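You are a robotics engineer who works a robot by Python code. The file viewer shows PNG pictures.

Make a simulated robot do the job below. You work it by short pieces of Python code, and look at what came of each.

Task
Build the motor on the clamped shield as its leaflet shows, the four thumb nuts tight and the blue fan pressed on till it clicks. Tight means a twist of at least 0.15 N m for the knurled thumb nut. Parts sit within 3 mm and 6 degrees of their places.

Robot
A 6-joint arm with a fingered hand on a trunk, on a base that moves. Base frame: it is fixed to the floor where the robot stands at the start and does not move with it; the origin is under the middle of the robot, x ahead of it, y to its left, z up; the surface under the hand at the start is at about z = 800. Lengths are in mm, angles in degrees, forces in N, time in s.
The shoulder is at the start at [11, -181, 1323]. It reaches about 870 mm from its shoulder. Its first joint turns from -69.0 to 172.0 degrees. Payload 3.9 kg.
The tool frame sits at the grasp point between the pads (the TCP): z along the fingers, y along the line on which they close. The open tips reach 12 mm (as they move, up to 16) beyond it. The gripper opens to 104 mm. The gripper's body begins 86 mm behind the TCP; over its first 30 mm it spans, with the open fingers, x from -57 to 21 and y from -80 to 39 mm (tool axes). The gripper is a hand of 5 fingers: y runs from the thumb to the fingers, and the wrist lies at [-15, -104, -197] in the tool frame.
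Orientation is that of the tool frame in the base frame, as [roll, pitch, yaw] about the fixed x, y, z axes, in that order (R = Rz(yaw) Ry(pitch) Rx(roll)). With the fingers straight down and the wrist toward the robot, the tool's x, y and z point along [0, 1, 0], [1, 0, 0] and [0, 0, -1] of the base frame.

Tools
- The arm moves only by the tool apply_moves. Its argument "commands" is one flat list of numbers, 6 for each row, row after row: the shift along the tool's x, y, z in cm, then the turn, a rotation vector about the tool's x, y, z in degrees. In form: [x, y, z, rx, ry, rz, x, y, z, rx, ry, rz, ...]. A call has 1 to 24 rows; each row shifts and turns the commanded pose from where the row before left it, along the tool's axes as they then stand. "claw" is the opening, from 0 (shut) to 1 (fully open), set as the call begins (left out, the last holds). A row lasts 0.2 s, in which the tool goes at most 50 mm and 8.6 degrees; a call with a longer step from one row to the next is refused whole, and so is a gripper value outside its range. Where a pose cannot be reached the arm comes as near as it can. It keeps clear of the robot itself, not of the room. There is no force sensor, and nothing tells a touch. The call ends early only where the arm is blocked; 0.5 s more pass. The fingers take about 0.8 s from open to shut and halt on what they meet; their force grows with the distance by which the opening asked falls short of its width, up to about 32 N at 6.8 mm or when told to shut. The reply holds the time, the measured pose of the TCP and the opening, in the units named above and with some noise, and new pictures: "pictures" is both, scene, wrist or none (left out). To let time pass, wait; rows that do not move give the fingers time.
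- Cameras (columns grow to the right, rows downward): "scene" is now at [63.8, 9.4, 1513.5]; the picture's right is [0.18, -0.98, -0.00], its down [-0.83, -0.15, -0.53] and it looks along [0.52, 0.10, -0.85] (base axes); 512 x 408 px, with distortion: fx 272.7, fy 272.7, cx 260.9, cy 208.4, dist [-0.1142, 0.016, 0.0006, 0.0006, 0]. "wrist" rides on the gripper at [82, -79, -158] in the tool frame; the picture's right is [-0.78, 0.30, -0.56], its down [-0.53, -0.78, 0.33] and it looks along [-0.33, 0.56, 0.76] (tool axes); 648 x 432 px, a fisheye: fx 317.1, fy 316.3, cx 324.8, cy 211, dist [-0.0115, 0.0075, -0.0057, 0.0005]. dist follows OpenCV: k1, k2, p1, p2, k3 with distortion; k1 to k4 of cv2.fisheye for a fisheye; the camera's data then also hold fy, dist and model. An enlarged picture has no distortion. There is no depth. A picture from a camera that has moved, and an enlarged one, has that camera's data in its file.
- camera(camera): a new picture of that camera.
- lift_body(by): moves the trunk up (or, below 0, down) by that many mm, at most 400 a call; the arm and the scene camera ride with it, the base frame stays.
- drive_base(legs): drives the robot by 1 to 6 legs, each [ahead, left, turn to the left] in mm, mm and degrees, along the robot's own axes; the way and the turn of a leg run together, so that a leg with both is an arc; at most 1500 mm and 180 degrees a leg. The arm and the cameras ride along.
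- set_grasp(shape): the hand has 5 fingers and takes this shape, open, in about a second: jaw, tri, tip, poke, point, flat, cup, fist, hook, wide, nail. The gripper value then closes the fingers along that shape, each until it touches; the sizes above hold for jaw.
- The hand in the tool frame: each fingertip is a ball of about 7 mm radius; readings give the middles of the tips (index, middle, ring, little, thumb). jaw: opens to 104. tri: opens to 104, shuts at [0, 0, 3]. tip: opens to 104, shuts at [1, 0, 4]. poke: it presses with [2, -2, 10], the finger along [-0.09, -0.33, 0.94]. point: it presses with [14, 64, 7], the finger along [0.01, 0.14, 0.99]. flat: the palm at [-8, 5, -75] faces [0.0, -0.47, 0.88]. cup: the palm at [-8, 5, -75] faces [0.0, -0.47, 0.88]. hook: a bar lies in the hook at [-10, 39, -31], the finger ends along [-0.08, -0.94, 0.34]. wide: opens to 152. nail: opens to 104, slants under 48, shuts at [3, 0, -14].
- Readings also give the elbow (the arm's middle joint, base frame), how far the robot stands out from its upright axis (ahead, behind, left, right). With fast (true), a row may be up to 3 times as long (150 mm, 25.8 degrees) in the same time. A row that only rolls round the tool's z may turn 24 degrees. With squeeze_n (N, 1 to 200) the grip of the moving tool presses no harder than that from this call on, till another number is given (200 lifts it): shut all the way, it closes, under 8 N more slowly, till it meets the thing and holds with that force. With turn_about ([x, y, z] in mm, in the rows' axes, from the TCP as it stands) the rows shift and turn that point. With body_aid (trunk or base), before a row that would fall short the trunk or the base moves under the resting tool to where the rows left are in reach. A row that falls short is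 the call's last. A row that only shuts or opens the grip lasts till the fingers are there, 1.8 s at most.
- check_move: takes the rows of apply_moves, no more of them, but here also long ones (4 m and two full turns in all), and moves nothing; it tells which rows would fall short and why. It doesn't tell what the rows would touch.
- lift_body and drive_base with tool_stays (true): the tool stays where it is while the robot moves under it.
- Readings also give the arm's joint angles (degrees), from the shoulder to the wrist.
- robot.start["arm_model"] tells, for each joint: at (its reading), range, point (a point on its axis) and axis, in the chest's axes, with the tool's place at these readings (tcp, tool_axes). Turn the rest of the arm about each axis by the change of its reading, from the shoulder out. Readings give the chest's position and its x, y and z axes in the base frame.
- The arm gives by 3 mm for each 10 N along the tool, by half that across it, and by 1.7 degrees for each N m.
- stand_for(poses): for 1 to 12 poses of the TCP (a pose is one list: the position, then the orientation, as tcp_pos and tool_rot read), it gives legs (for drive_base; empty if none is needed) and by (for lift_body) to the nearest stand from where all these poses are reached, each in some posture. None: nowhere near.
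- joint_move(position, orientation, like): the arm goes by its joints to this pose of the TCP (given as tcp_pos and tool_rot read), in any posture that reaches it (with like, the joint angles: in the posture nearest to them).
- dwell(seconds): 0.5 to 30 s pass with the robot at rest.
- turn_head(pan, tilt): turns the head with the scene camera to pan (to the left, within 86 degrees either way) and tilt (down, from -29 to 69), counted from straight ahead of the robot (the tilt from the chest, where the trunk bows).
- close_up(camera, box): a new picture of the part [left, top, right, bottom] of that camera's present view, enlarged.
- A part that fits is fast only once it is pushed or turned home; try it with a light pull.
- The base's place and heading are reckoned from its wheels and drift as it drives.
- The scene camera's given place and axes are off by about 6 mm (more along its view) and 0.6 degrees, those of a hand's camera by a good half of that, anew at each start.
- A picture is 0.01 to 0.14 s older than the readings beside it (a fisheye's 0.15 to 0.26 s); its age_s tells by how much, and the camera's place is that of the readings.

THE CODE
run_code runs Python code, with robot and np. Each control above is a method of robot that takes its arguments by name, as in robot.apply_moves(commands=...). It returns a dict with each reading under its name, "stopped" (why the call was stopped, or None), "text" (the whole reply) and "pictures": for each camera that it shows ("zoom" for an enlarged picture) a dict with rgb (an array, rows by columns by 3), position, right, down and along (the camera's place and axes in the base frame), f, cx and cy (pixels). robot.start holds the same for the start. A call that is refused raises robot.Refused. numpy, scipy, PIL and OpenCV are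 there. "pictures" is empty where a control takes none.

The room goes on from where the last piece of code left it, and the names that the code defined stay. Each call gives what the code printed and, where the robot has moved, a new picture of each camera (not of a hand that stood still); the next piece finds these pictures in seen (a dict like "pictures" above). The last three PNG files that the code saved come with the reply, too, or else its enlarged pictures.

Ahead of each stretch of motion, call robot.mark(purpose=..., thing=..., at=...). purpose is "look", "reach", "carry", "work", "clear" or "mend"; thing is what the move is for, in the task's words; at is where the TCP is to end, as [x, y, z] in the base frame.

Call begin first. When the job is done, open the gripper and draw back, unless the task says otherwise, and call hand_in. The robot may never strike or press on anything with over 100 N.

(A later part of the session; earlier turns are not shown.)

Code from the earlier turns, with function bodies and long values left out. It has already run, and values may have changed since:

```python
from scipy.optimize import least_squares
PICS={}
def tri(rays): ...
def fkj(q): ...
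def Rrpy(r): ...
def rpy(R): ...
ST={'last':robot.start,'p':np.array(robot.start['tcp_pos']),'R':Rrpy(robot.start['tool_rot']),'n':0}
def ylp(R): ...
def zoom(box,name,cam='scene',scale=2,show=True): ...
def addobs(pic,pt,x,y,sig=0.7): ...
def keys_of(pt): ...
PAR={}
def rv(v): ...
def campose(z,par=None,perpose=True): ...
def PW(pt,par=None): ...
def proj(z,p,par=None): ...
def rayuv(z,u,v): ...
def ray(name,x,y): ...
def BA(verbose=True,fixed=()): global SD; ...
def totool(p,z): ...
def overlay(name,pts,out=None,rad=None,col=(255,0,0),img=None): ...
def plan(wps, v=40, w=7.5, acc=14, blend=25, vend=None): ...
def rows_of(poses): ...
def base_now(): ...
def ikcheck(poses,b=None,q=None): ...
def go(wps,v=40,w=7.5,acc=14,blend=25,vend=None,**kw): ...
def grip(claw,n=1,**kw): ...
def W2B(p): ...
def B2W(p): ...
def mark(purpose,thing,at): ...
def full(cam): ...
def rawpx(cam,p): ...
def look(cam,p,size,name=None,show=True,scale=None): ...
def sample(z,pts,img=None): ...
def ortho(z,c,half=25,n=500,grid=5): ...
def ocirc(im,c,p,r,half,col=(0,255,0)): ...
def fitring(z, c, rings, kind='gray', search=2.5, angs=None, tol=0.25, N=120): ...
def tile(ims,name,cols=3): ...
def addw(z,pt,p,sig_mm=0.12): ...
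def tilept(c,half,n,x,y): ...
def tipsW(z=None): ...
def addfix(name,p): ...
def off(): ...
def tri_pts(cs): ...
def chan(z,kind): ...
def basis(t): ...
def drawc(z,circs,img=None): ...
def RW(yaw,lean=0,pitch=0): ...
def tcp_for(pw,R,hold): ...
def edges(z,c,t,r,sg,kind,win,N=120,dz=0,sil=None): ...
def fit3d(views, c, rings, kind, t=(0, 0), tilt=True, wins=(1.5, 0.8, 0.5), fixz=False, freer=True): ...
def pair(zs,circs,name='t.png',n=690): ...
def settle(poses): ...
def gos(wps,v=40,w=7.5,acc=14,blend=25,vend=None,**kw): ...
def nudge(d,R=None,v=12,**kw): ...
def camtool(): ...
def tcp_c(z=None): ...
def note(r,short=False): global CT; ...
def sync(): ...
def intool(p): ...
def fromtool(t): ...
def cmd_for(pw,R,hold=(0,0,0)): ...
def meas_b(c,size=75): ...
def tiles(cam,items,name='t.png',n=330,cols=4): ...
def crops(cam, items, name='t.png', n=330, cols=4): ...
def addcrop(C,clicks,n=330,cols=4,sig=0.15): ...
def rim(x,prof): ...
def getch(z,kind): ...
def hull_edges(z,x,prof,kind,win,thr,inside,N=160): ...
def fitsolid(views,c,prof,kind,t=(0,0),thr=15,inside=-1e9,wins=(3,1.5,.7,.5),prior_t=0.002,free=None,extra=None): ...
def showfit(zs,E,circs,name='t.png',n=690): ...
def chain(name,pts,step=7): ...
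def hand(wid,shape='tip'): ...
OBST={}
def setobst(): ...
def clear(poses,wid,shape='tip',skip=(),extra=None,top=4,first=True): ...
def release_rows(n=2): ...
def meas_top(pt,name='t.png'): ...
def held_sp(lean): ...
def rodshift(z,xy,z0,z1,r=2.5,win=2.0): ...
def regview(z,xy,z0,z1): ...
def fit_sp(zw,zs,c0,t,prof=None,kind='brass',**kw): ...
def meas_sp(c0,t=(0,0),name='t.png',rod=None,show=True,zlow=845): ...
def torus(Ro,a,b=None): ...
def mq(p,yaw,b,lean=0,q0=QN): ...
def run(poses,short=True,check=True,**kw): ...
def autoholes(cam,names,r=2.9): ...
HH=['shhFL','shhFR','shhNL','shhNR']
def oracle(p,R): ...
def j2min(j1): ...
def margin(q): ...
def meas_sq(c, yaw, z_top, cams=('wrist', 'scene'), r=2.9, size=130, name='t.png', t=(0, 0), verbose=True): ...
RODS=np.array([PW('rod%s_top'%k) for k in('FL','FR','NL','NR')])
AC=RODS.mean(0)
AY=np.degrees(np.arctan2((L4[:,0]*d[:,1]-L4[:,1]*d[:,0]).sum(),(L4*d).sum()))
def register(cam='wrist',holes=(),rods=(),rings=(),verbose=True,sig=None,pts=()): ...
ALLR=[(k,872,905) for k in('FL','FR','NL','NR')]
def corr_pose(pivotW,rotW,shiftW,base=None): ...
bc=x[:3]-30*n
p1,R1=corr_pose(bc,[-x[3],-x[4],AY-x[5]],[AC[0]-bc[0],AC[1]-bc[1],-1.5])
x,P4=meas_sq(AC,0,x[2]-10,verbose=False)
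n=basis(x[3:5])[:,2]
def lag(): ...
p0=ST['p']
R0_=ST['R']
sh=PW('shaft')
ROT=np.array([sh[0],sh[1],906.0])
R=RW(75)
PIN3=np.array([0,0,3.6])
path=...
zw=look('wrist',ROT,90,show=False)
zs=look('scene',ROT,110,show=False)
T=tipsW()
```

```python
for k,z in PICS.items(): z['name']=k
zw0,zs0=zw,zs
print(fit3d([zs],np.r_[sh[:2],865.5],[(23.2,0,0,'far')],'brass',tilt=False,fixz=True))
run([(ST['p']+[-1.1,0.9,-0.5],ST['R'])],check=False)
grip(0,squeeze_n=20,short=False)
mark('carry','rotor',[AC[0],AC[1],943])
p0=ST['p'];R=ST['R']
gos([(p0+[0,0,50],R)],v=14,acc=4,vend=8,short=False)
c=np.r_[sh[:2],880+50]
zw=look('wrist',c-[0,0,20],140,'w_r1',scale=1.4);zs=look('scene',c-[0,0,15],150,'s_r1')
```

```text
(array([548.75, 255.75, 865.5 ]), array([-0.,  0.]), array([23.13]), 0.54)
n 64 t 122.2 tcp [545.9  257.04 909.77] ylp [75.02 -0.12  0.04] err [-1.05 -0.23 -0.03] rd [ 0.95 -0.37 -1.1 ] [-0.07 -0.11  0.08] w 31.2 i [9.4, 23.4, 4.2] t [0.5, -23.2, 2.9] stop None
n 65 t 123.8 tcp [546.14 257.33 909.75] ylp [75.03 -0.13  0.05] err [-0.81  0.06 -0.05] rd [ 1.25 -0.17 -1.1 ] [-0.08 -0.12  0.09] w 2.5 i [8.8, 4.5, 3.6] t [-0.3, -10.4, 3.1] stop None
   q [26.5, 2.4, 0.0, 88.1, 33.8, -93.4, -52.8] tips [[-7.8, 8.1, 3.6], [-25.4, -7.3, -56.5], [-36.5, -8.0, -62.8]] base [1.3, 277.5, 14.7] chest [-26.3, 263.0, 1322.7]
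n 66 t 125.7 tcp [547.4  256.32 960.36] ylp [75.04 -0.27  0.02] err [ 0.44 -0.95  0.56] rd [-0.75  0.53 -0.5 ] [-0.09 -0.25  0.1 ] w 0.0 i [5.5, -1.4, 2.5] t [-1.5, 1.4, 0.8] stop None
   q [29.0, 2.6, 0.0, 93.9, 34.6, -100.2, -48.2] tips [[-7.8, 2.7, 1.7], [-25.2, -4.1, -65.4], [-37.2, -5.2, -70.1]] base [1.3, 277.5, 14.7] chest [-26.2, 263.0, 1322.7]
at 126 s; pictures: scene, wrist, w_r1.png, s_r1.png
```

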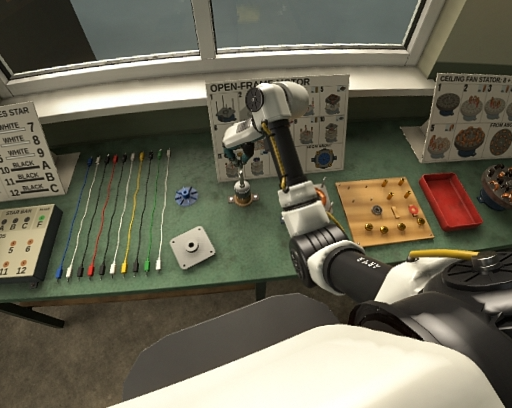

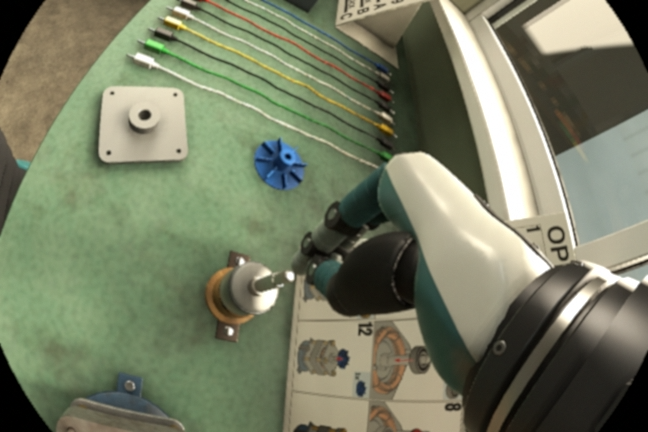

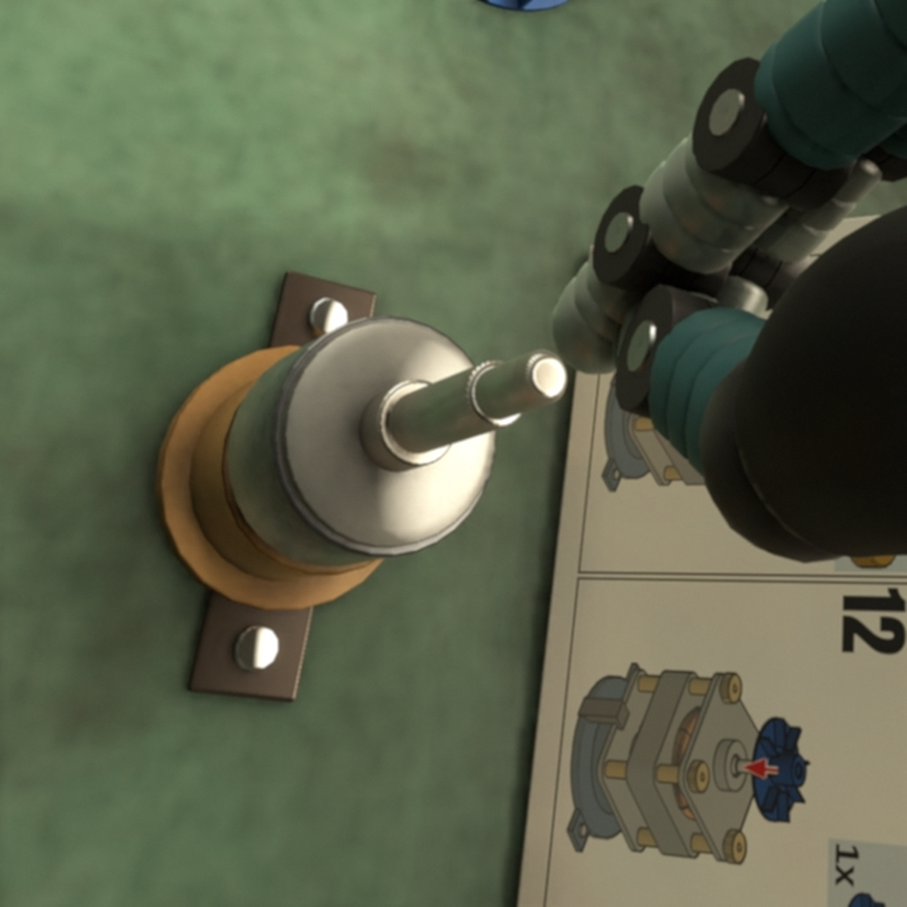

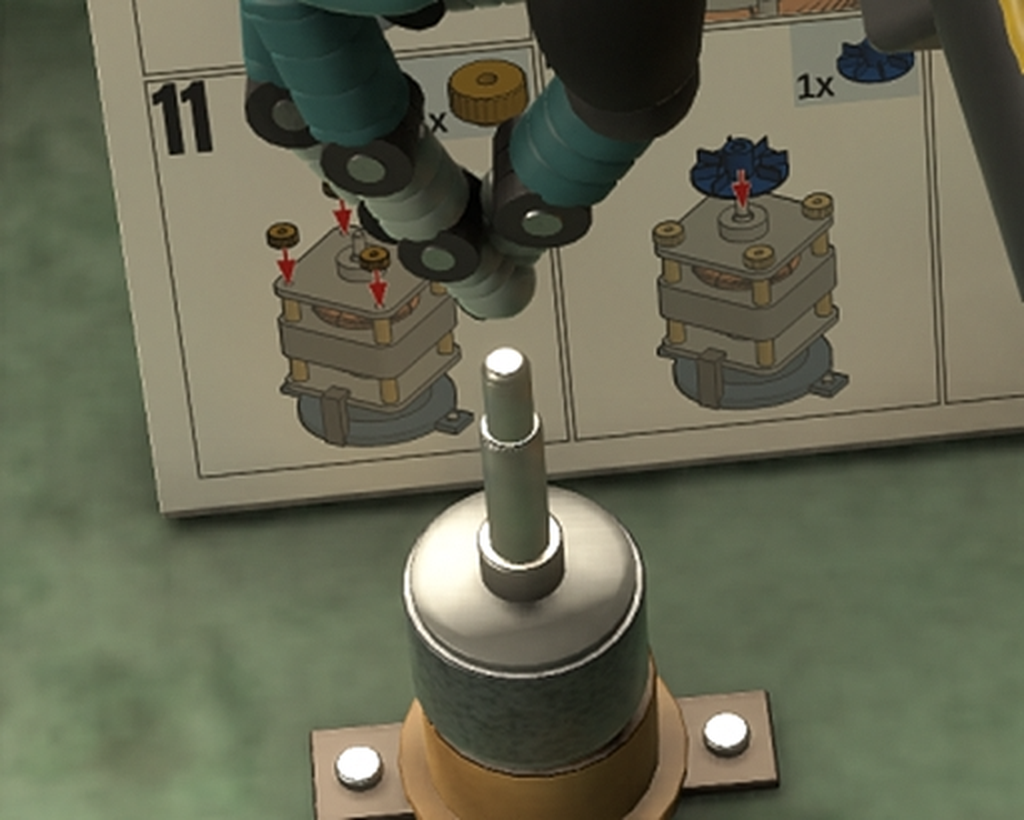

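```python
zs=look('scene',sh,80,show=False); print('shaft top',fitring(zs,sh,[(3.4,-1)],'gray'),sh)
R=RW(75); COL=np.array([548.7,255.7,873.6])
mark('mend','rotor',cmd_for(COL,R,PIN3))
p0=ST['p']
path=[(p0,R)]+plan([(cmd_for(COL+[0,0,60],R,PIN3),R),(cmd_for(COL,R,PIN3),R)],v=20,acc=7,vend=5,blend=8)
print(ikcheck(path)); clear(path,34,'tri')
run([(p0,R)],claw=0.33,squeeze_n=200,check=False)
run(settle(path[1:]),short=False)
register('wrist',HH)
zw=look('wrist',COL,90,show=False);zs=look('scene',COL+[0,0,15],110,show=False)
d=PAR['p:wrist:%d'%ST['n']][:3]; print('pinch off',fromtool(PIN3)+d-COL)
T=tipsW(); pair([zw,zs],[(sh,3.5),(PW('step'),6),(PW('collar'),8),(np.r_[sh[:2],865.5],23.1)]+[(T[i],7,(0,0),(255,0,0)) for i in(0,1,4)])
```

```text
shaft top (array([548.21, 256.88, 930.51]), array([3.05]), 0.875) [548.62 255.85 930.51]
{'margin': np.float64(13.7), 'sing': 99, 'err': np.float64(0.0), 'dq': np.float64(2.5), 'q': array([ 25.,   4.,   0.,  84.,  35., -89., -55.])}
clear [('rotor', (0.3, 'index', 0.93)), ('shaft', (10.9, 'thumb', 0.29)), ('leaflet', (71.9, 'little', 0.93)), ('rodFL', (80.1, 'wrist', 0.93))]
n 67 t 127.2 tcp [547.24 256.2  960.2 ] ylp [75.04 -0.26  0.05] err [ 0.29 -1.08  0.4 ] rd [-0.85  0.33 -0.7 ] [-0.11 -0.24  0.1 ] w 34.1 i [7.6, 23.1, 3.8] t [-0.3, -24.6, 3.1] stop None
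n 68 t 129.3 tcp [548.66 256.29 877.5 ] ylp [75.09 -0.23  0.09] err [ 0.53  0.07 -0.4 ] rd [-0.23 -0.82 -0.3 ] [-0.14 -0.2   0.15] w 34.0 i [7.6, 23.1, 3.8] t [-0.3, -24.6, 3.1] stop None
   q [25.6, 2.5, 0.0, 83.5, 33.8, -88.7, -55.9] tips [[-9.0, 24.3, 3.7], [-24.7, -7.0, -55.4], [-36.8, -8.0, -62.5]] base [1.3, 277.5, 14.7] chest [-26.4, 263.1, 1322.7]
   shhFL [ 0.95 -0.56  0.  ] [2.9] 1.0 True
   shhFR [ 0.74 -0.23  0.  ] [2.94] 1.0 True
   shhNL [ 1.13 -0.27  0.  ] [2.95] 1.0 True
   shhNR [0.83 0.01 0.  ] [2.95] 1.0 True
reg wrist [-0.47 -0.08  0.3   0.05  0.04  0.09] res [ 0.09 -0.24 -0.01  0.02 -0.18 -0.08  0.01  0.23]
pinch off [ 0.37 -0.52  0.6 ]
at 129 s; pictures: scene, wrist, t.png
```

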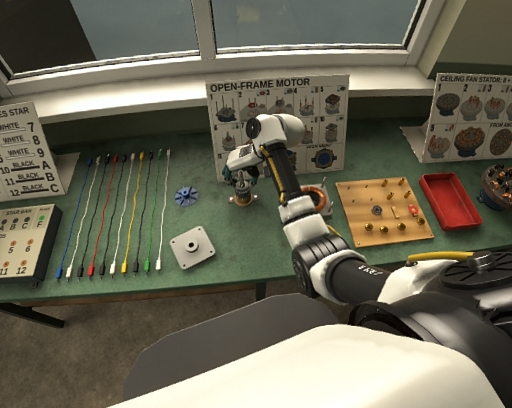

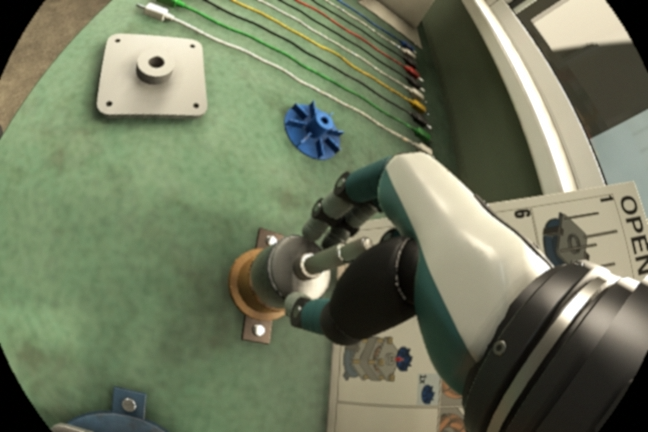

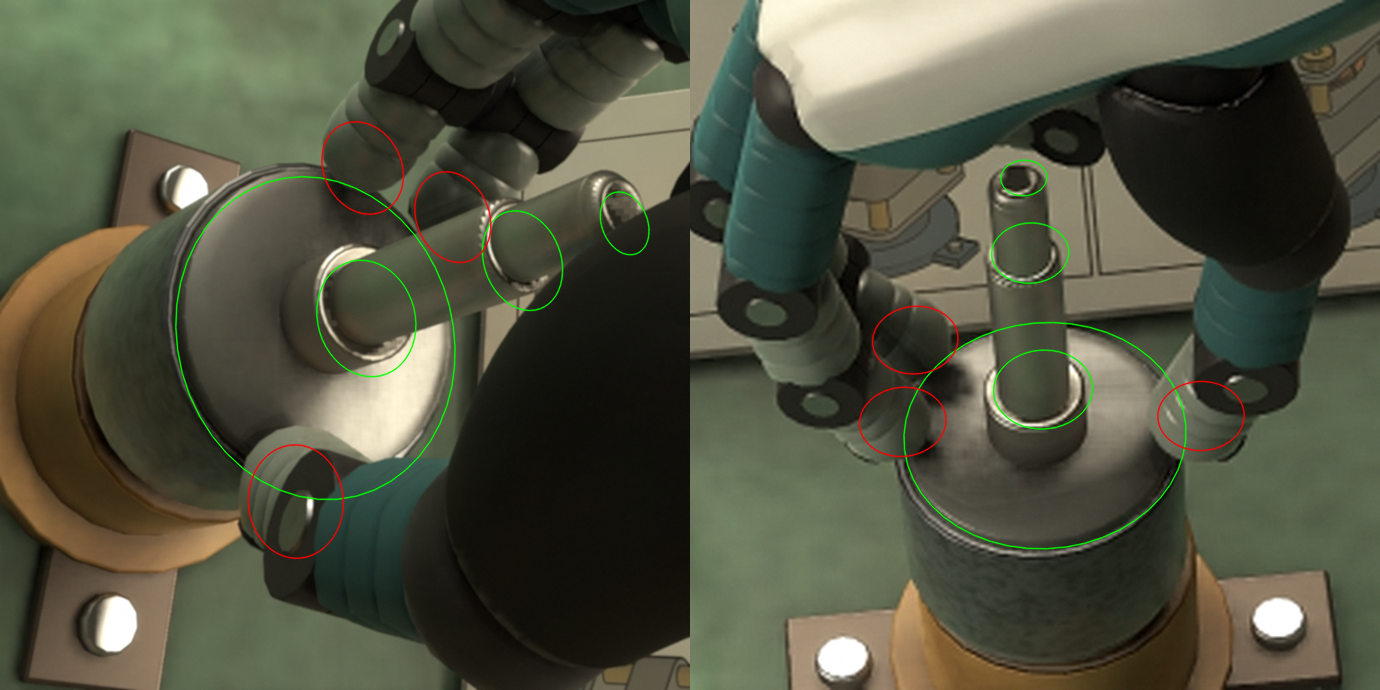

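```python
grip(0,squeeze_n=200,short=False)
zs1=look('scene',COL+[0,0,15],110,show=False)
p0=ST['p'];R=ST['R']
mark('carry','rotor',[AC[0],AC[1],911])
run([(p0+[0,0,h],R) for h in(2,5,9,10,10)],short=False)
zw=look('wrist',COL,100,show=False);zs=look('scene',COL+[0,0,15],110,show=False)
pair([zs1,zs],[(sh,3.5),(PW('collar'),8),(np.r_[sh[:2],865.5],23.1)]); pair([zw],[],'t2.png')
```

```text
n 69 t 130.2 tcp [547.65 254.46 878.97] ylp [75.13 -0.24  0.12] err [-0.48 -1.76  1.07] rd [-0.03 -1.12  0.9 ] [-0.18 -0.21  0.19] w 24.6 i [9.2, 18.6, 3.9] t [-0.6, -15.0, 2.0] stop None
   q [25.7, 2.5, 0.0, 83.6, 33.8, -88.8, -55.8] tips [[-9.4, 21.6, 2.7], [-24.9, -7.0, -55.8], [-36.0, -8.3, -62.9]] base [1.2, 277.4, 14.7] chest [-28.0, 263.4, 1323.8]
n 70 t 131.8 tcp [547.02 255.99 887.87] ylp [75.06 -0.23 -0.05] err [-1.11 -0.23 -0.03] rd [-0.23  0.28 -0.3 ] [-0.02 -0.24  0.11] w 11.0 i [8.1, 9.7, 2.6] t [-0.6, -6.0, 1.3] stop None
   q [25.8, 2.4, 0.0, 85.0, 33.8, -90.2, -54.9] tips [[-9.3, 14.7, 3.1], [-24.6, -6.0, -60.6], [-36.5, -7.1, -66.0]] base [1.3, 277.5, 14.7] chest [-26.0, 263.4, 1322.8]
at 132 s; pictures: scene, wrist, t.png, t2.png
```

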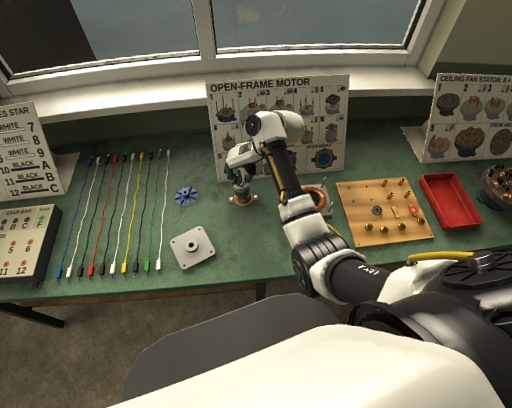

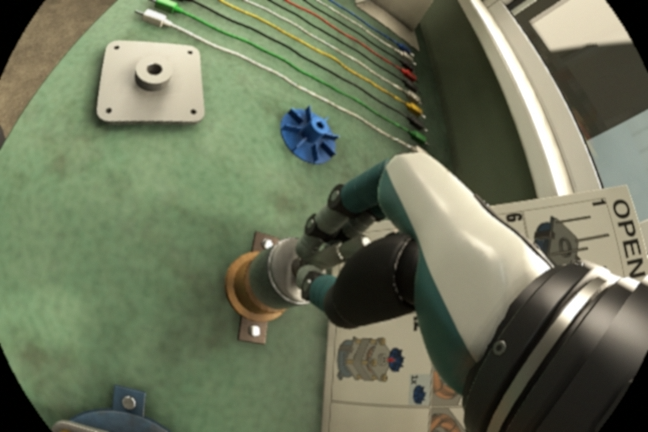

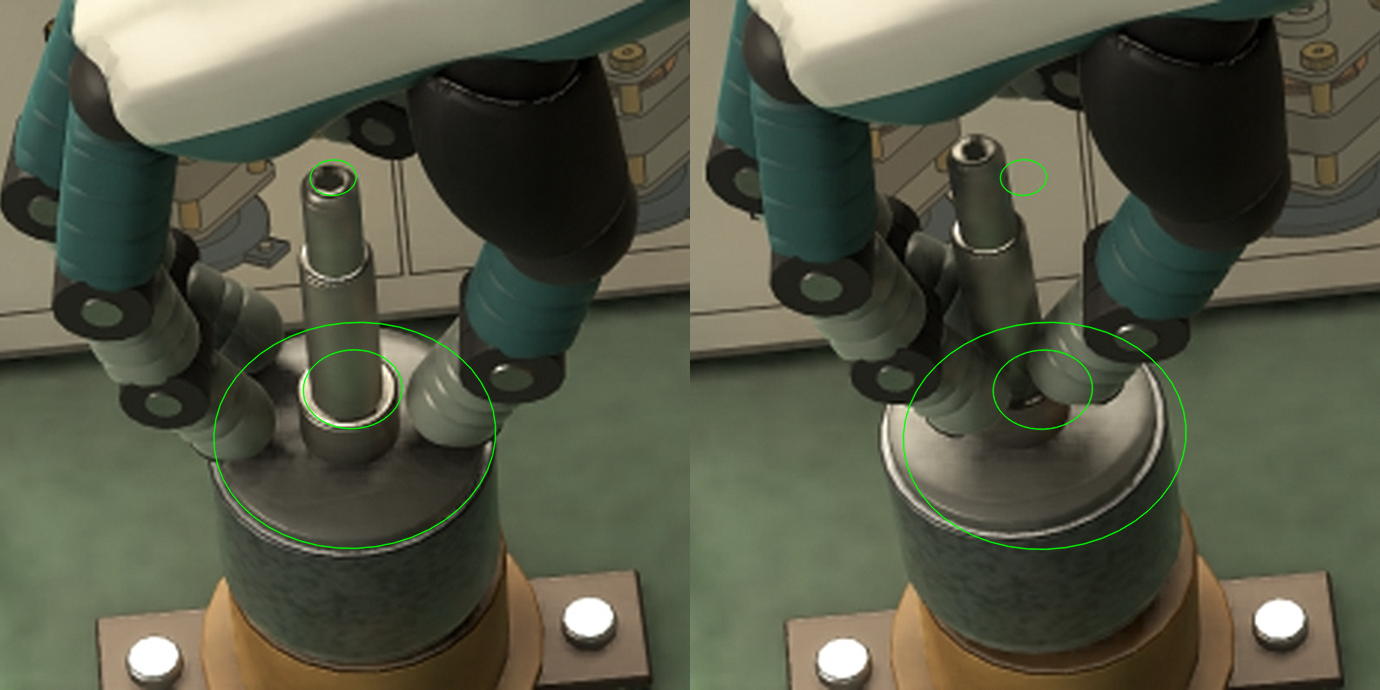

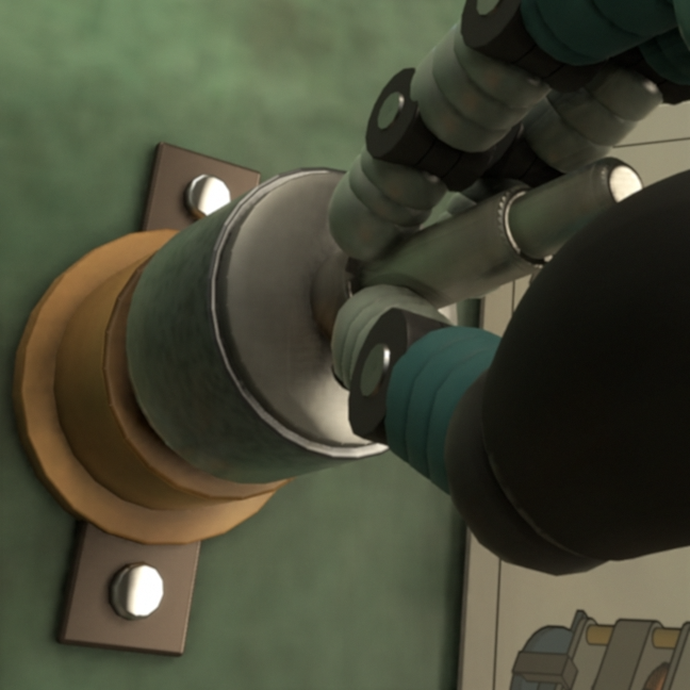

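```python
p0=ST['p'];R=ST['R']
BODY=np.array([548.4,256.4,861.5])
mark('mend','rotor',cmd_for(BODY,R,PIN3))
run([(p0+[0,0,-2],R),(p0+[0,0,-4],R)],check=False)
run([(p0+[0,0,-4.3],R)],claw=0.62,check=False)
zs=look('scene',sh,80,show=False); c,rs,q=fitring(zs,sh,[(3.2,-1)],'gray',search=4); print('shaft top',c,rs,q)
zs=look('scene',BODY+[0,0,15],110,show=False); a=fit3d([zs],np.r_[c[:2],865.5],[(23.15,0,0,'far')],'brass',tilt=False,fixz=True,freer=False); print(a)
zw=look('wrist',BODY+[0,0,10],100,show=False)
pair([zw,zs],[(c,3.5),(np.r_[c[:2],865.5],23.1)])
```

```text
n 71 t 132.7 tcp [548.2  255.74 886.39] ylp [74.98 -0.46 -0.32] err [ 0.07 -0.48  2.49] rd [0.27 0.18 3.2 ] [ 0.19 -0.53  0.04] w 8.7 i [8.4, 9.5, 3.2] t [-0.6, -6.0, 1.3] stop None
n 72 t 134.3 tcp [548.69 255.26 883.14] ylp [75.15 -0.1   0.07] err [ 0.56 -0.96 -0.46] rd [ 0.77 -0.22 -0.  ] [-0.09 -0.08  0.21] w 66.7 i [8.9, 39.3, 4.4] t [0.3, -40.8, 2.8] stop None
shaft top [548.61 257.09 930.51] [3.48] 0.5583333333333333
(array([549.53, 257.11, 865.5 ]), array([-0.,  0.]), array([23.15]), 0.41)
at 134 s; pictures: scene, wrist, t.png
```

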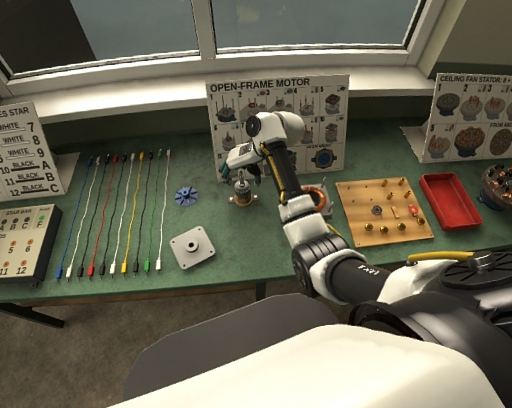

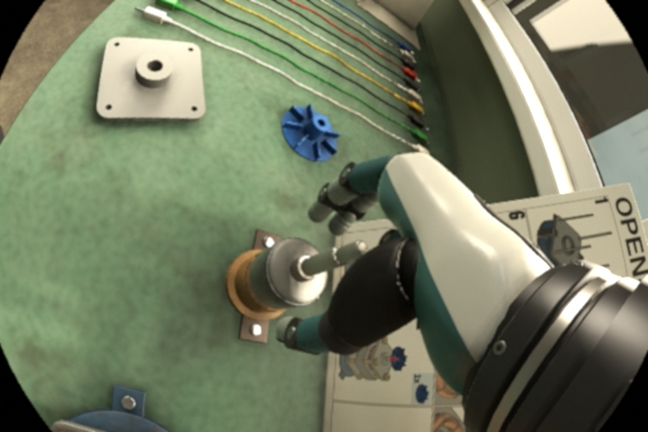

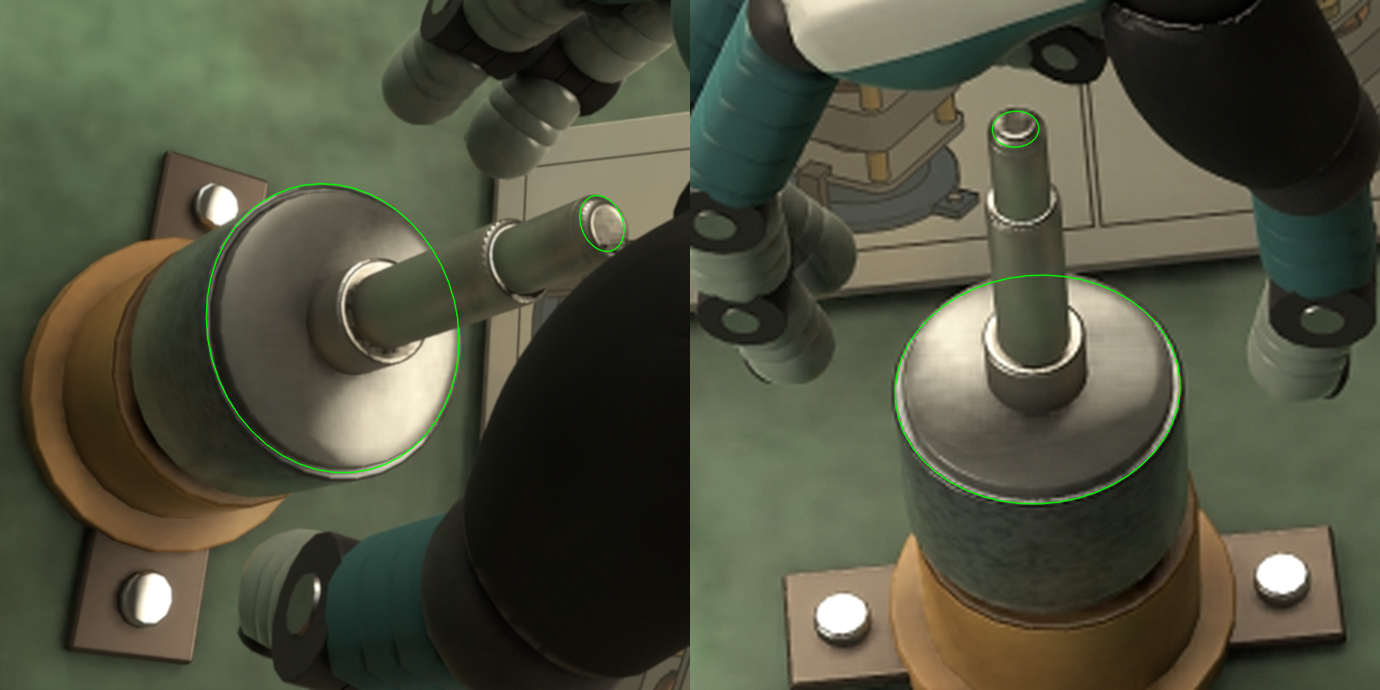

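```python
BODY=np.array([548.7,257.0,861.3]); R=ST['R']
go([(cmd_for(BODY,R,[0,1.3,3.6]),R)],v=10,acc=6,vend=5)
grip(0,squeeze_n=200,short=False)
p0=ST['p']
mark('carry','rotor',[AC[0],AC[1],918])
run([(p0+[0,0,h],R) for h in(2,6,12,19,25,28,28)],short=False)
def two(c,size,name='t.png',circs=()):
    zw=look('wrist',c,size,show=False);zs=look('scene',c,size*1.1,show=False); pair([zw,zs],circs,name); return zw,zs
zw,zs=two(BODY+[0,0,35],125,circs=[(np.r_[BODY[:2],865.5+28],23.1),(np.r_[BODY[:2],930.5+28],3.5)])
```

```text
n 73 t 135.6 tcp [549.32 255.28 865.5 ] ylp [75.08 -0.17 -0.04] err [ 1.53 -0.99 -0.1 ] rd [ 1.31 -2.06  0.4 ] [-0.   -0.17  0.14] w 66.7 i [8.9, 39.3, 4.4] t [0.3, -40.8, 2.8] stop None
n 74 t 137.1 tcp [549.32 254.79 865.25] ylp [75.06 -0.18  0.01] err [ 1.53 -1.47 -0.35] rd [ 1.31 -2.56  0.2 ] [-0.05 -0.17  0.12] w 41.6 i [7.9, 28.2, 3.8] t [-0.3, -27.6, 2.3] stop None
   q [25.3, 2.4, 0.0, 81.6, 33.8, -87.0, -57.0] tips [[-8.4, 27.6, 4.2], [-24.4, -6.5, -57.5], [-36.1, -8.8, -61.8]] base [1.2, 277.4, 14.7] chest [-27.1, 263.1, 1322.0]
n 75 t 138.8 tcp [548.41 255.29 894.65] ylp [74.99 -0.26  0.02] err [ 0.62 -0.98  1.05] rd [ 1.41 -0.76  0.6 ] [-0.08 -0.24  0.05] w 35.0 i [8.9, 28.1, 3.7] t [0.1, -26.4, 2.6] stop None
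   q [26.0, 2.4, 0.0, 86.1, 33.8, -91.2, -54.2] tips [[-8.5, 28.1, 3.7], [-24.6, -4.5, -64.7], [-37.9, -5.9, -70.0]] base [1.3, 277.5, 14.7] chest [-25.7, 263.0, 1324.1]
at 139 s; pictures: scene, wrist, t.png
```

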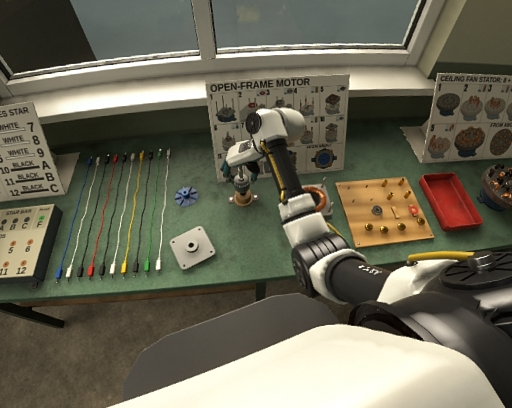

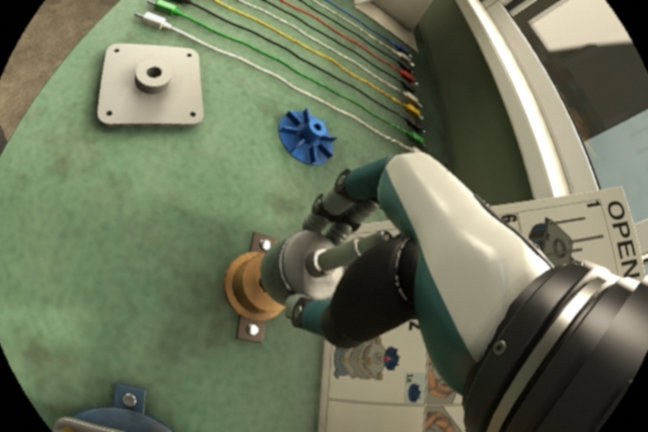

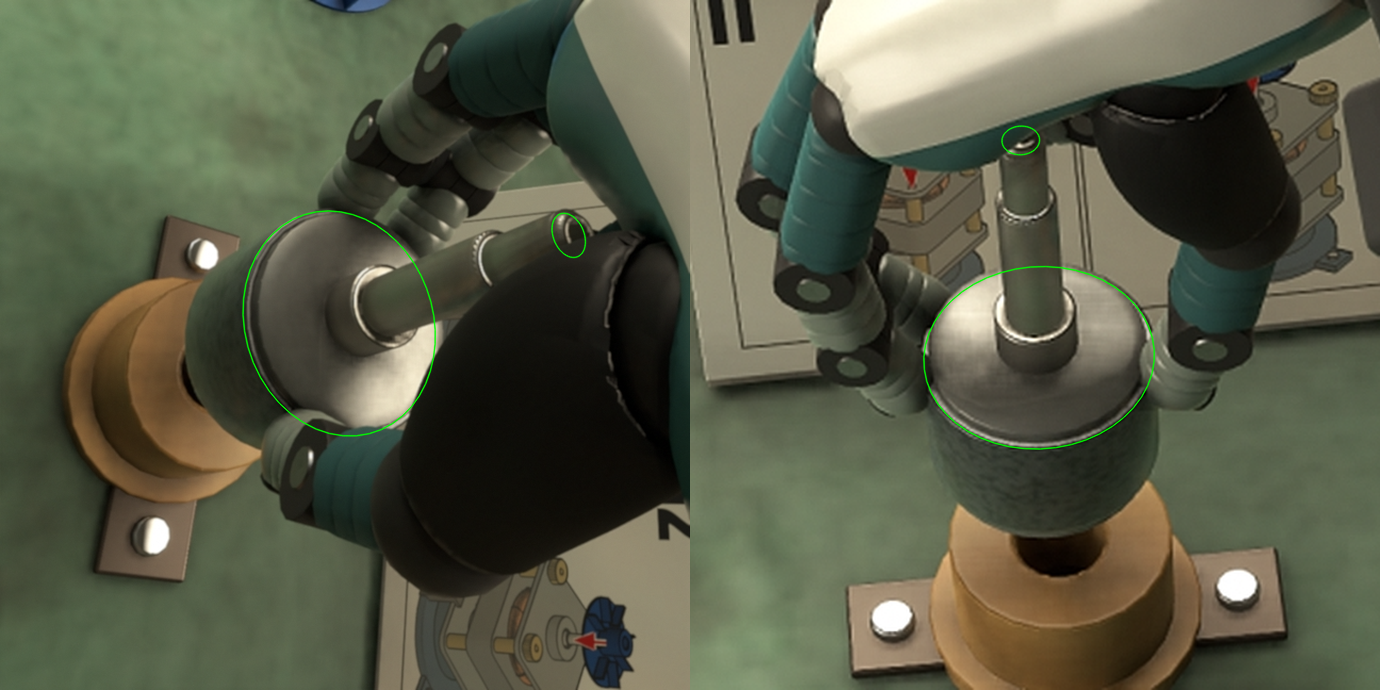

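```python
for k in('rotor','shaft'): OBST.pop(k)
OBST['stand']=(548.5,255.6,28,832)
HOLD=np.array([-0.3,1.5,-0.3])  # centre of the body's top face
held=np.array([[0,1.5,z,23.2] for z in(14,20)]+[[0,1.5,z,8] for z in(40,46,53)])
p0=ST['p']; R=RW(75)
path=plan([(p0+[0,0,45],R),(cmd_for([510,180,1010],R,HOLD),RW(72)),(cmd_for([AC[0],AC[1],1010],R,HOLD),R),(cmd_for([AC[0],AC[1],948],R,HOLD),R)],v=32,acc=8,blend=[20,25,22,0],vend=6)
print(ikcheck(path))
if clear(path,42,'tri',extra=held,top=5,skip=['winding','stack'])>2: run(settle(path),short=False)
register('wrist',HH,[(k,905,930) for k in('FL','FR','NL','NR')])
register('scene',HH,[(k,902,928) for k in('FR','NL','NR')],[('brg2',[(9,-1),(13.5,1)],'gray')])
c=fromtool(HOLD)
zw,zs=two(c+[0,0,5],140,circs=[(c,23.1),(c+[0,0,65],3.5),(c+[0,0,12],8),(np.r_[AC[:2],897.2],24,(0,0),(255,0,0))])
```

```text
{'margin': np.float64(12.5), 'sing': 42, 'err': np.float64(0.0), 'dq': np.float64(11.3), 'q': array([ -2.,  51.,   0., 115.,  77., -75., -41.])}
clear [('stand', (7.3, 'held', 0.0)), ('rodFL', (15.3, 'held', 0.65)), ('rodNR', (23.0, 'thumb', 0.98)), ('rodNL', (30.7, 'held', 0.98)), ('rodFR', (31.2, 'held', 0.98))]
n 76 t 142.8 tcp [456.18  75.91 950.57] ylp [74.87 -0.1   0.04] err [-0.45  1.22  2.17] rd [-0.33  0.31  1.3 ] [-0.07 -0.08 -0.07] w 34.1 i [8.9, 26.6, 3.1] t [0.6, -26.4, 3.0] stop None
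   q [0.3, 47.9, 0.0, 115.8, 74.1, -78.4, -39.5] tips [[-9.5, 27.2, 4.2], [-25.3, -3.8, -65.6], [-36.6, -4.7, -70.1]] base [1.3, 277.4, 14.7] chest [-27.0, 259.6, 1321.7]
   shhFL [2.49 4.38 0.  ] [2.26] 0.53 False
   shhFR [2.08 4.2  0.  ] [2.8] 1.0 True
   shhNL [1.56 4.69 0.  ] [2.77] 0.42 False
   shhNR [1.47 4.05 0.  ] [2.84] 1.0 True
   FL 905 1.0 6.2 True
   FR 905 -1.45 2.0 False
   NL 905 -0.2 13.2 True
   NR 905 -1.4 6.8 True
reg wrist [-0.46 -1.04 -0.56 -0.25 -0.04  0.21] res [ 0.03  0.3   0.11  0.08 10.16 -0.1  -1.33]
   shhFL [0.24 0.17 0.  ] [2.89] 1.0 True
   shhFR [0.15 0.1  0.  ] [2.85] 1.0 True
   shhNL [0.26 0.19 0.  ] [2.89] 1.0 True
   shhNR [0.18 0.14 0.  ] [2.81] 1.0 True
   brg2 [0.09 0.04 0.  ] [ 8.97 13.57] 1.0 True
   FR 902 -0.15 113.4 True
   NL 902 -0.25 8.4 True
   NR 902 -0.15 30.9 True
reg scene [-0.06 -0.13 -0.02 -0.    0.01  0.01] res [ 0.01  0.06 -0.18 -0.16  0.08  0.2  -0.04 -0.03 -0.27 -0.06  0.07 -0.55  0.15]
at 143 s; pictures: scene, wrist, t.png
```

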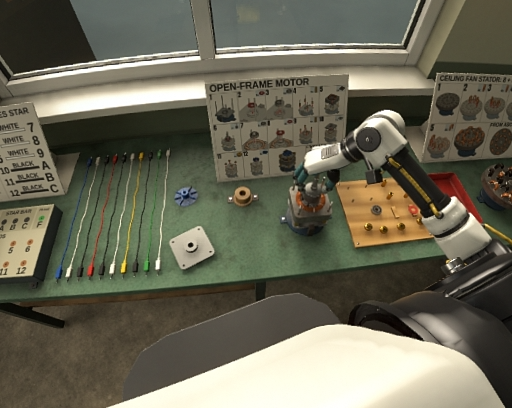

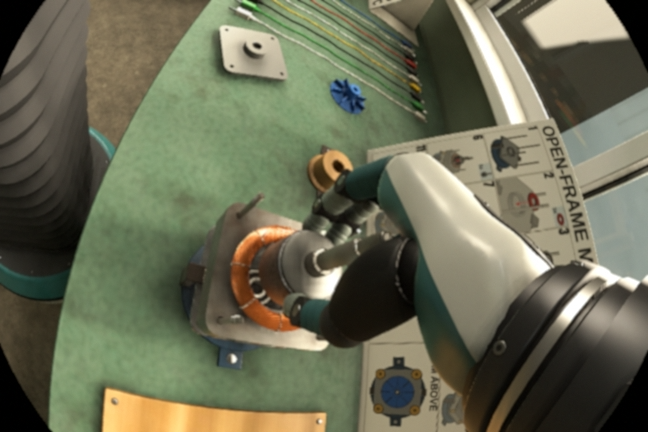

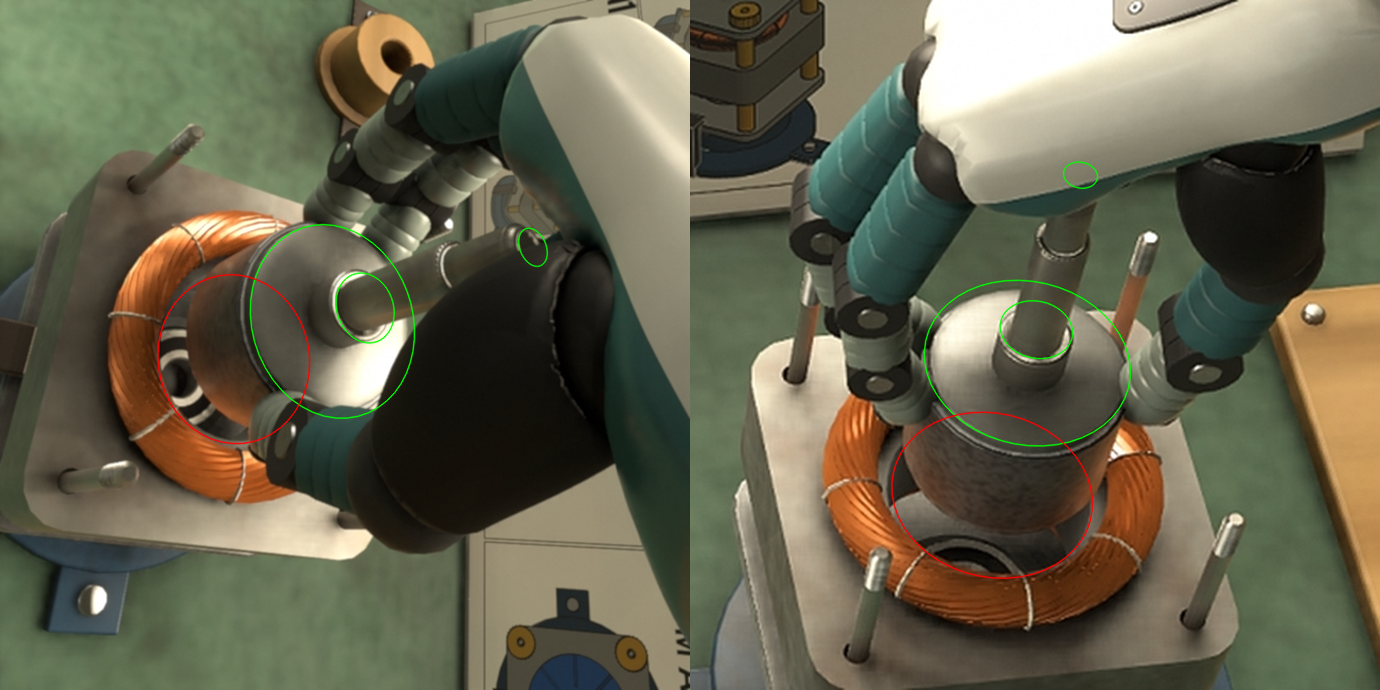

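```python
PAR['p:wrist:%d'%ST['n']]=np.zeros(6)
C1=crops('wrist',[('rodNL_top',8),('rodNR_top',8),(np.array([458.4,75.2,852.6]),22),('shhNR',9),(c+[0,0,10],16),(c+[0,0,45],14),(c+[0,0,63],12),(c,32)])
C2=crops('scene',[('rodFR_top',8),('rodNR_top',8),('rodNL_top',8),(c+[0,0,-25],35),(c+[0,0,10],16),(c+[0,0,45],14),(c+[0,0,63],12),(c,32)],'t2.png')
```

```text
at 143 s; pictures: t.png, t2.png
```

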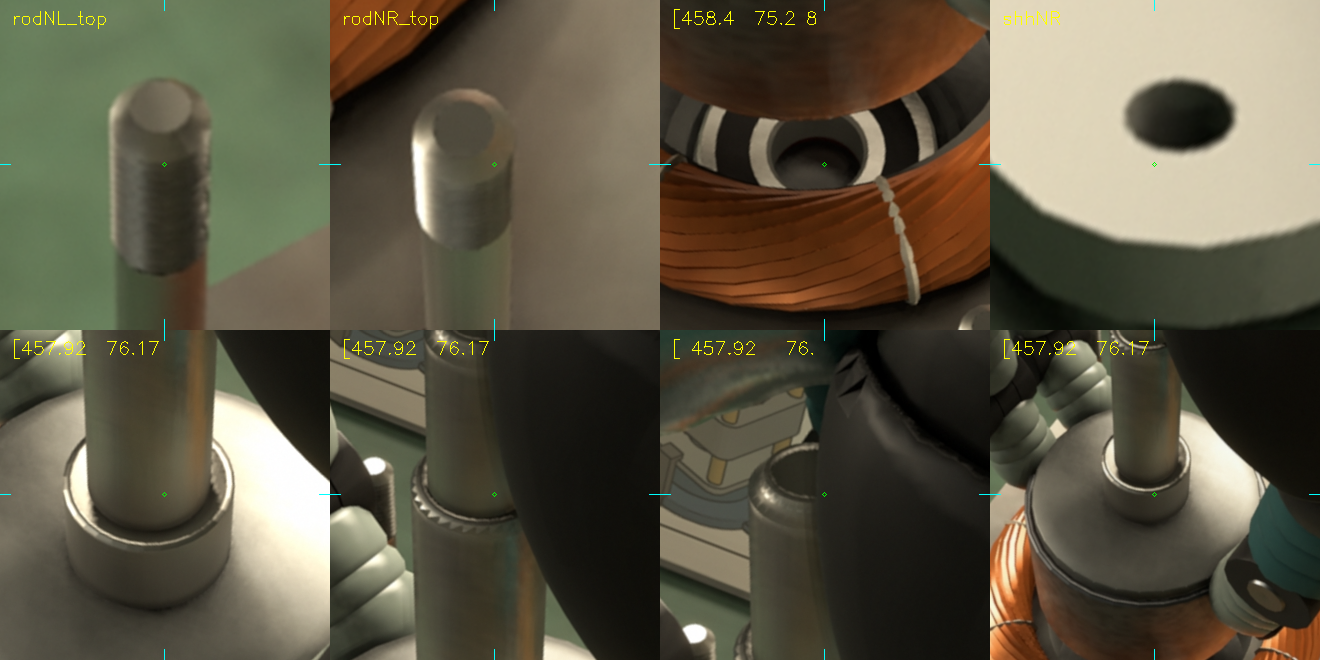

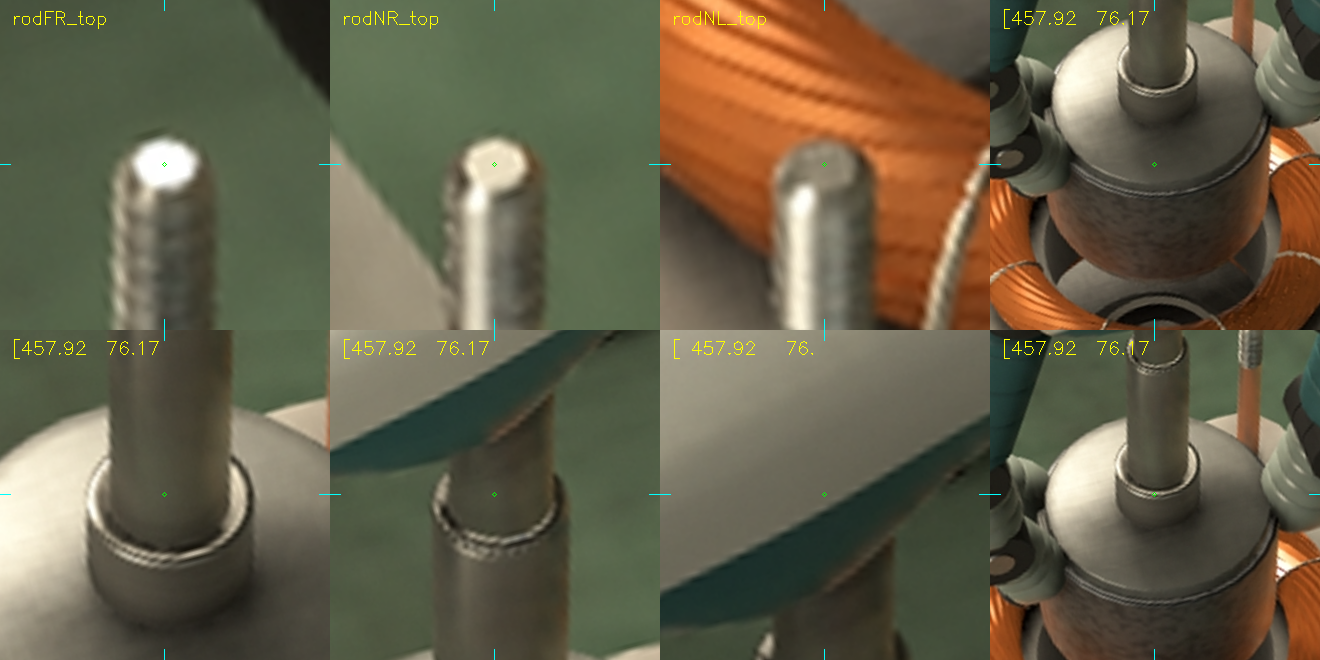

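```python
def cpt(C,x,y,n=330,cols=4):
    pt,z,G=C[int(y//n)*cols+int(x//n)]; return pt,z,proj(z,G[int(y%n),int(x%n)])
def regpts(C,clicks,s=0.15):
    out=[]
    for x,y in clicks:
        pt,z,u=cpt(C,x,y); out.append(('pt',z,PW(pt) if isinstance(pt,str) else pt,u,s))
    return out
M=regpts(C1,[(160,106),(463,128)])+regpts(C1,[(1180,116)],.3)
cl=[cpt(C1,150,483),cpt(C1,480,480),cpt(C2,171,498),cpt(C2,501,499)]
register('wrist',(),[(k,905,930) for k in('NL','NR')],pts=M,sig=[1.2,1.2,1.2,.15,.15,.15])
col=tri([rayuv(cl[0][1],*cl[0][2]),rayuv(cl[2][1],*cl[2][2])]); stp=tri([rayuv(cl[1][1],*cl[1][2]),rayuv(cl[3][1],*cl[3][2])]); print(col,stp)
zw=look('wrist',c+[0,0,10],100,show=False);zs=look('scene',c+[0,0,5],110,show=False)
RR=[(23.1,0,-0.5),(8.0,0,11.6,'near'),(6.0,0,46.4,'near')]
x0=col[0]-[0,0,11.6]
cr,tr,rs,q=fit3d([zw,zs],x0,RR,'log',freer=False,wins=(1,.6,.4)); print(cr,tr,rs,q)
n=basis(tr)[:,2]
pair([zw,zs],[(cr-.5*n,23.1,tr),(cr+11.6*n,8,tr),(cr+46.4*n,6,tr),(cr-33*n,23.1,tr,(255,255,0))])
zb=look('wrist',[458.4,75.2,852.6],45,show=False); print(fit3d([zb],[458.4,75.2,852.6],[(9,-1),(13.5,1)],'gray',tilt=False,fixz=True,freer=False))
```

```text
NL 905 -0.2 12.5 True
   NR 905 -1.4 7.1 True
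reg wrist [-0.73 -1.65 -2.31  0.05  0.04  0.11] res [-0.27  0.36 -0.05  0.27 -0.07  0.09 -0.24 -0.21]
(array([456.85,  75.76, 960.7 ]), [0.43, 0.43]) (array([457.28,  75.74, 995.16]), [0.39, 0.39])
[455.92  75.93 949.47] [-0.15  2.3 ] [23.11  8.    5.99] 0.35
(array([458.19,  75.13, 852.6 ]), array([-0.,  0.]), array([ 9. , 13.5]), 0.38)
at 143 s; pictures: t.png
```

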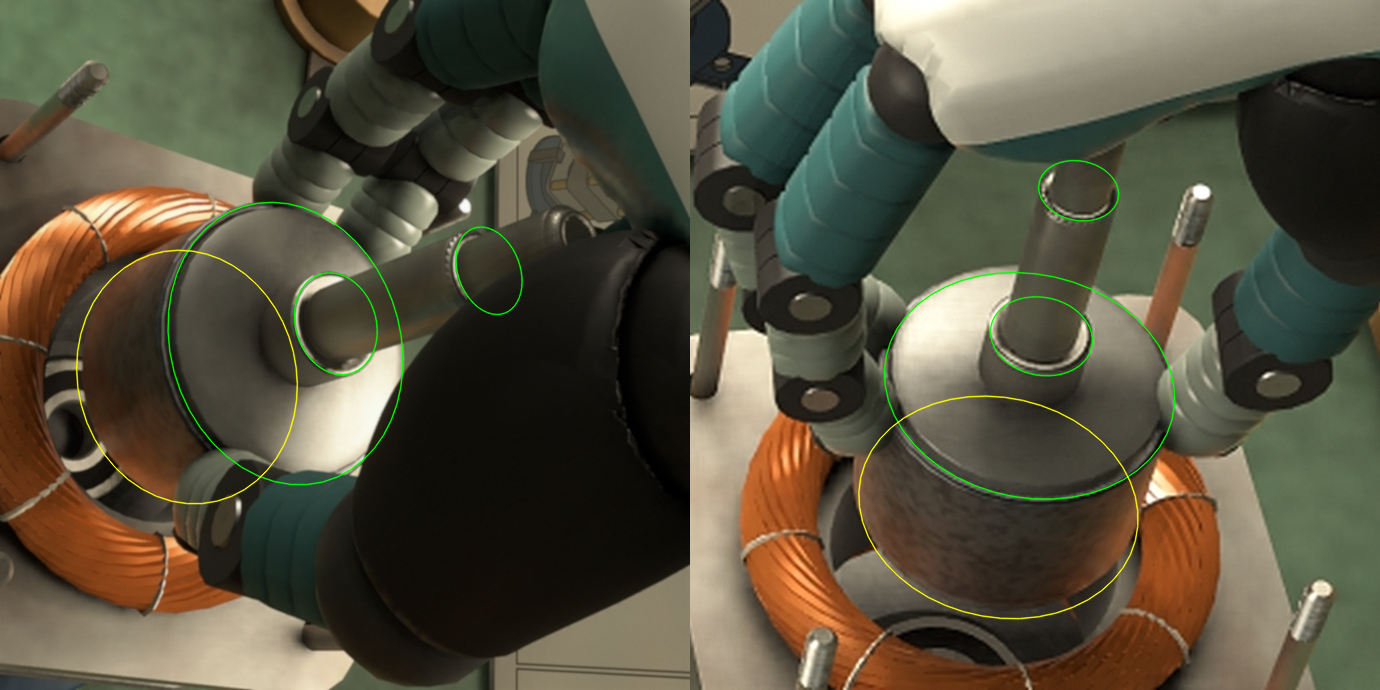

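```python
def axisfit(bands,xy,zref,views):
    A=[];B=[];Wt=[]
    for z in views:
        for z0,z1,r in bands:
            s=rodshift(z,xy,z0,z1,r=r,win=2.2)
            if s is None: continue
            h=(z0+z1)/2-zref; print('  ',z['cam'],z0,r,round(s[0],2),round(s[2],1))
            if s[2]>3: A.append([s[1][0],s[1][1],s[1][0]*h,s[1][1]*h]);B.append(s[0])
    A=np.array(A);B=np.array(B); s=least_squares(lambda x:np.r_[(A@x-B)/.1,x[2:]/.05],np.zeros(4),loss='soft_l1'); x=s.x
    print('axis at',zref,xy+x[:2],'tilt',np.degrees([-x[3],x[2]]),'res',s.fun[:-2]); return xy+x[:2],np.degrees([-x[3],x[2]])
zw=look('wrist',c+[0,0,15],120,show=False);zs=look('scene',c+[0,0,8],110,show=False)
axy,tr=axisfit([(965,975,6),(975,984,6),(984,993,6),(998,1008,4.7),(921,932,23.1),(932,944,23.1),(951,959,8)],np.array([456.9,75.75]),949,[zw,zs])
n=basis(tr)[:,2]; cr=np.r_[axy,949.0]
pair([zw,zs],[(cr-.8*n,23.1,tr),(cr+11.6*n,8,tr),(cr+46.2*n,6,tr),(cr-31*n,23.1,tr,(255,255,0))])
```

```text
wrist 965 6 -0.25 70.6
   wrist 975 6 -0.2 15.7
   wrist 984 6 -1.2 6.9
   wrist 998 4.7 0.25 3.5
   wrist 921 23.1 -2.05 5.8
   wrist 932 23.1 -1.9 9.8
   wrist 951 8 -0.15 14.7
   scene 965 6 -0.3 66.8
   scene 975 6 -0.2 45.1
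   scene 984 6 -0.25 53.4
   scene 998 4.7 -0.65 17.5
   scene 921 23.1 0.3 2.8
   scene 932 23.1 -1.65 1.8
   scene 951 8 -0.2 49.3
axis at 949 [455.57  76.51] tilt [0.67 2.31] res [-4.35 -1.96 10.78  0.7   0.39  2.4  -9.92  0.39 -1.24 -1.33  1.71  0.38]
at 143 s; pictures: t.png
```

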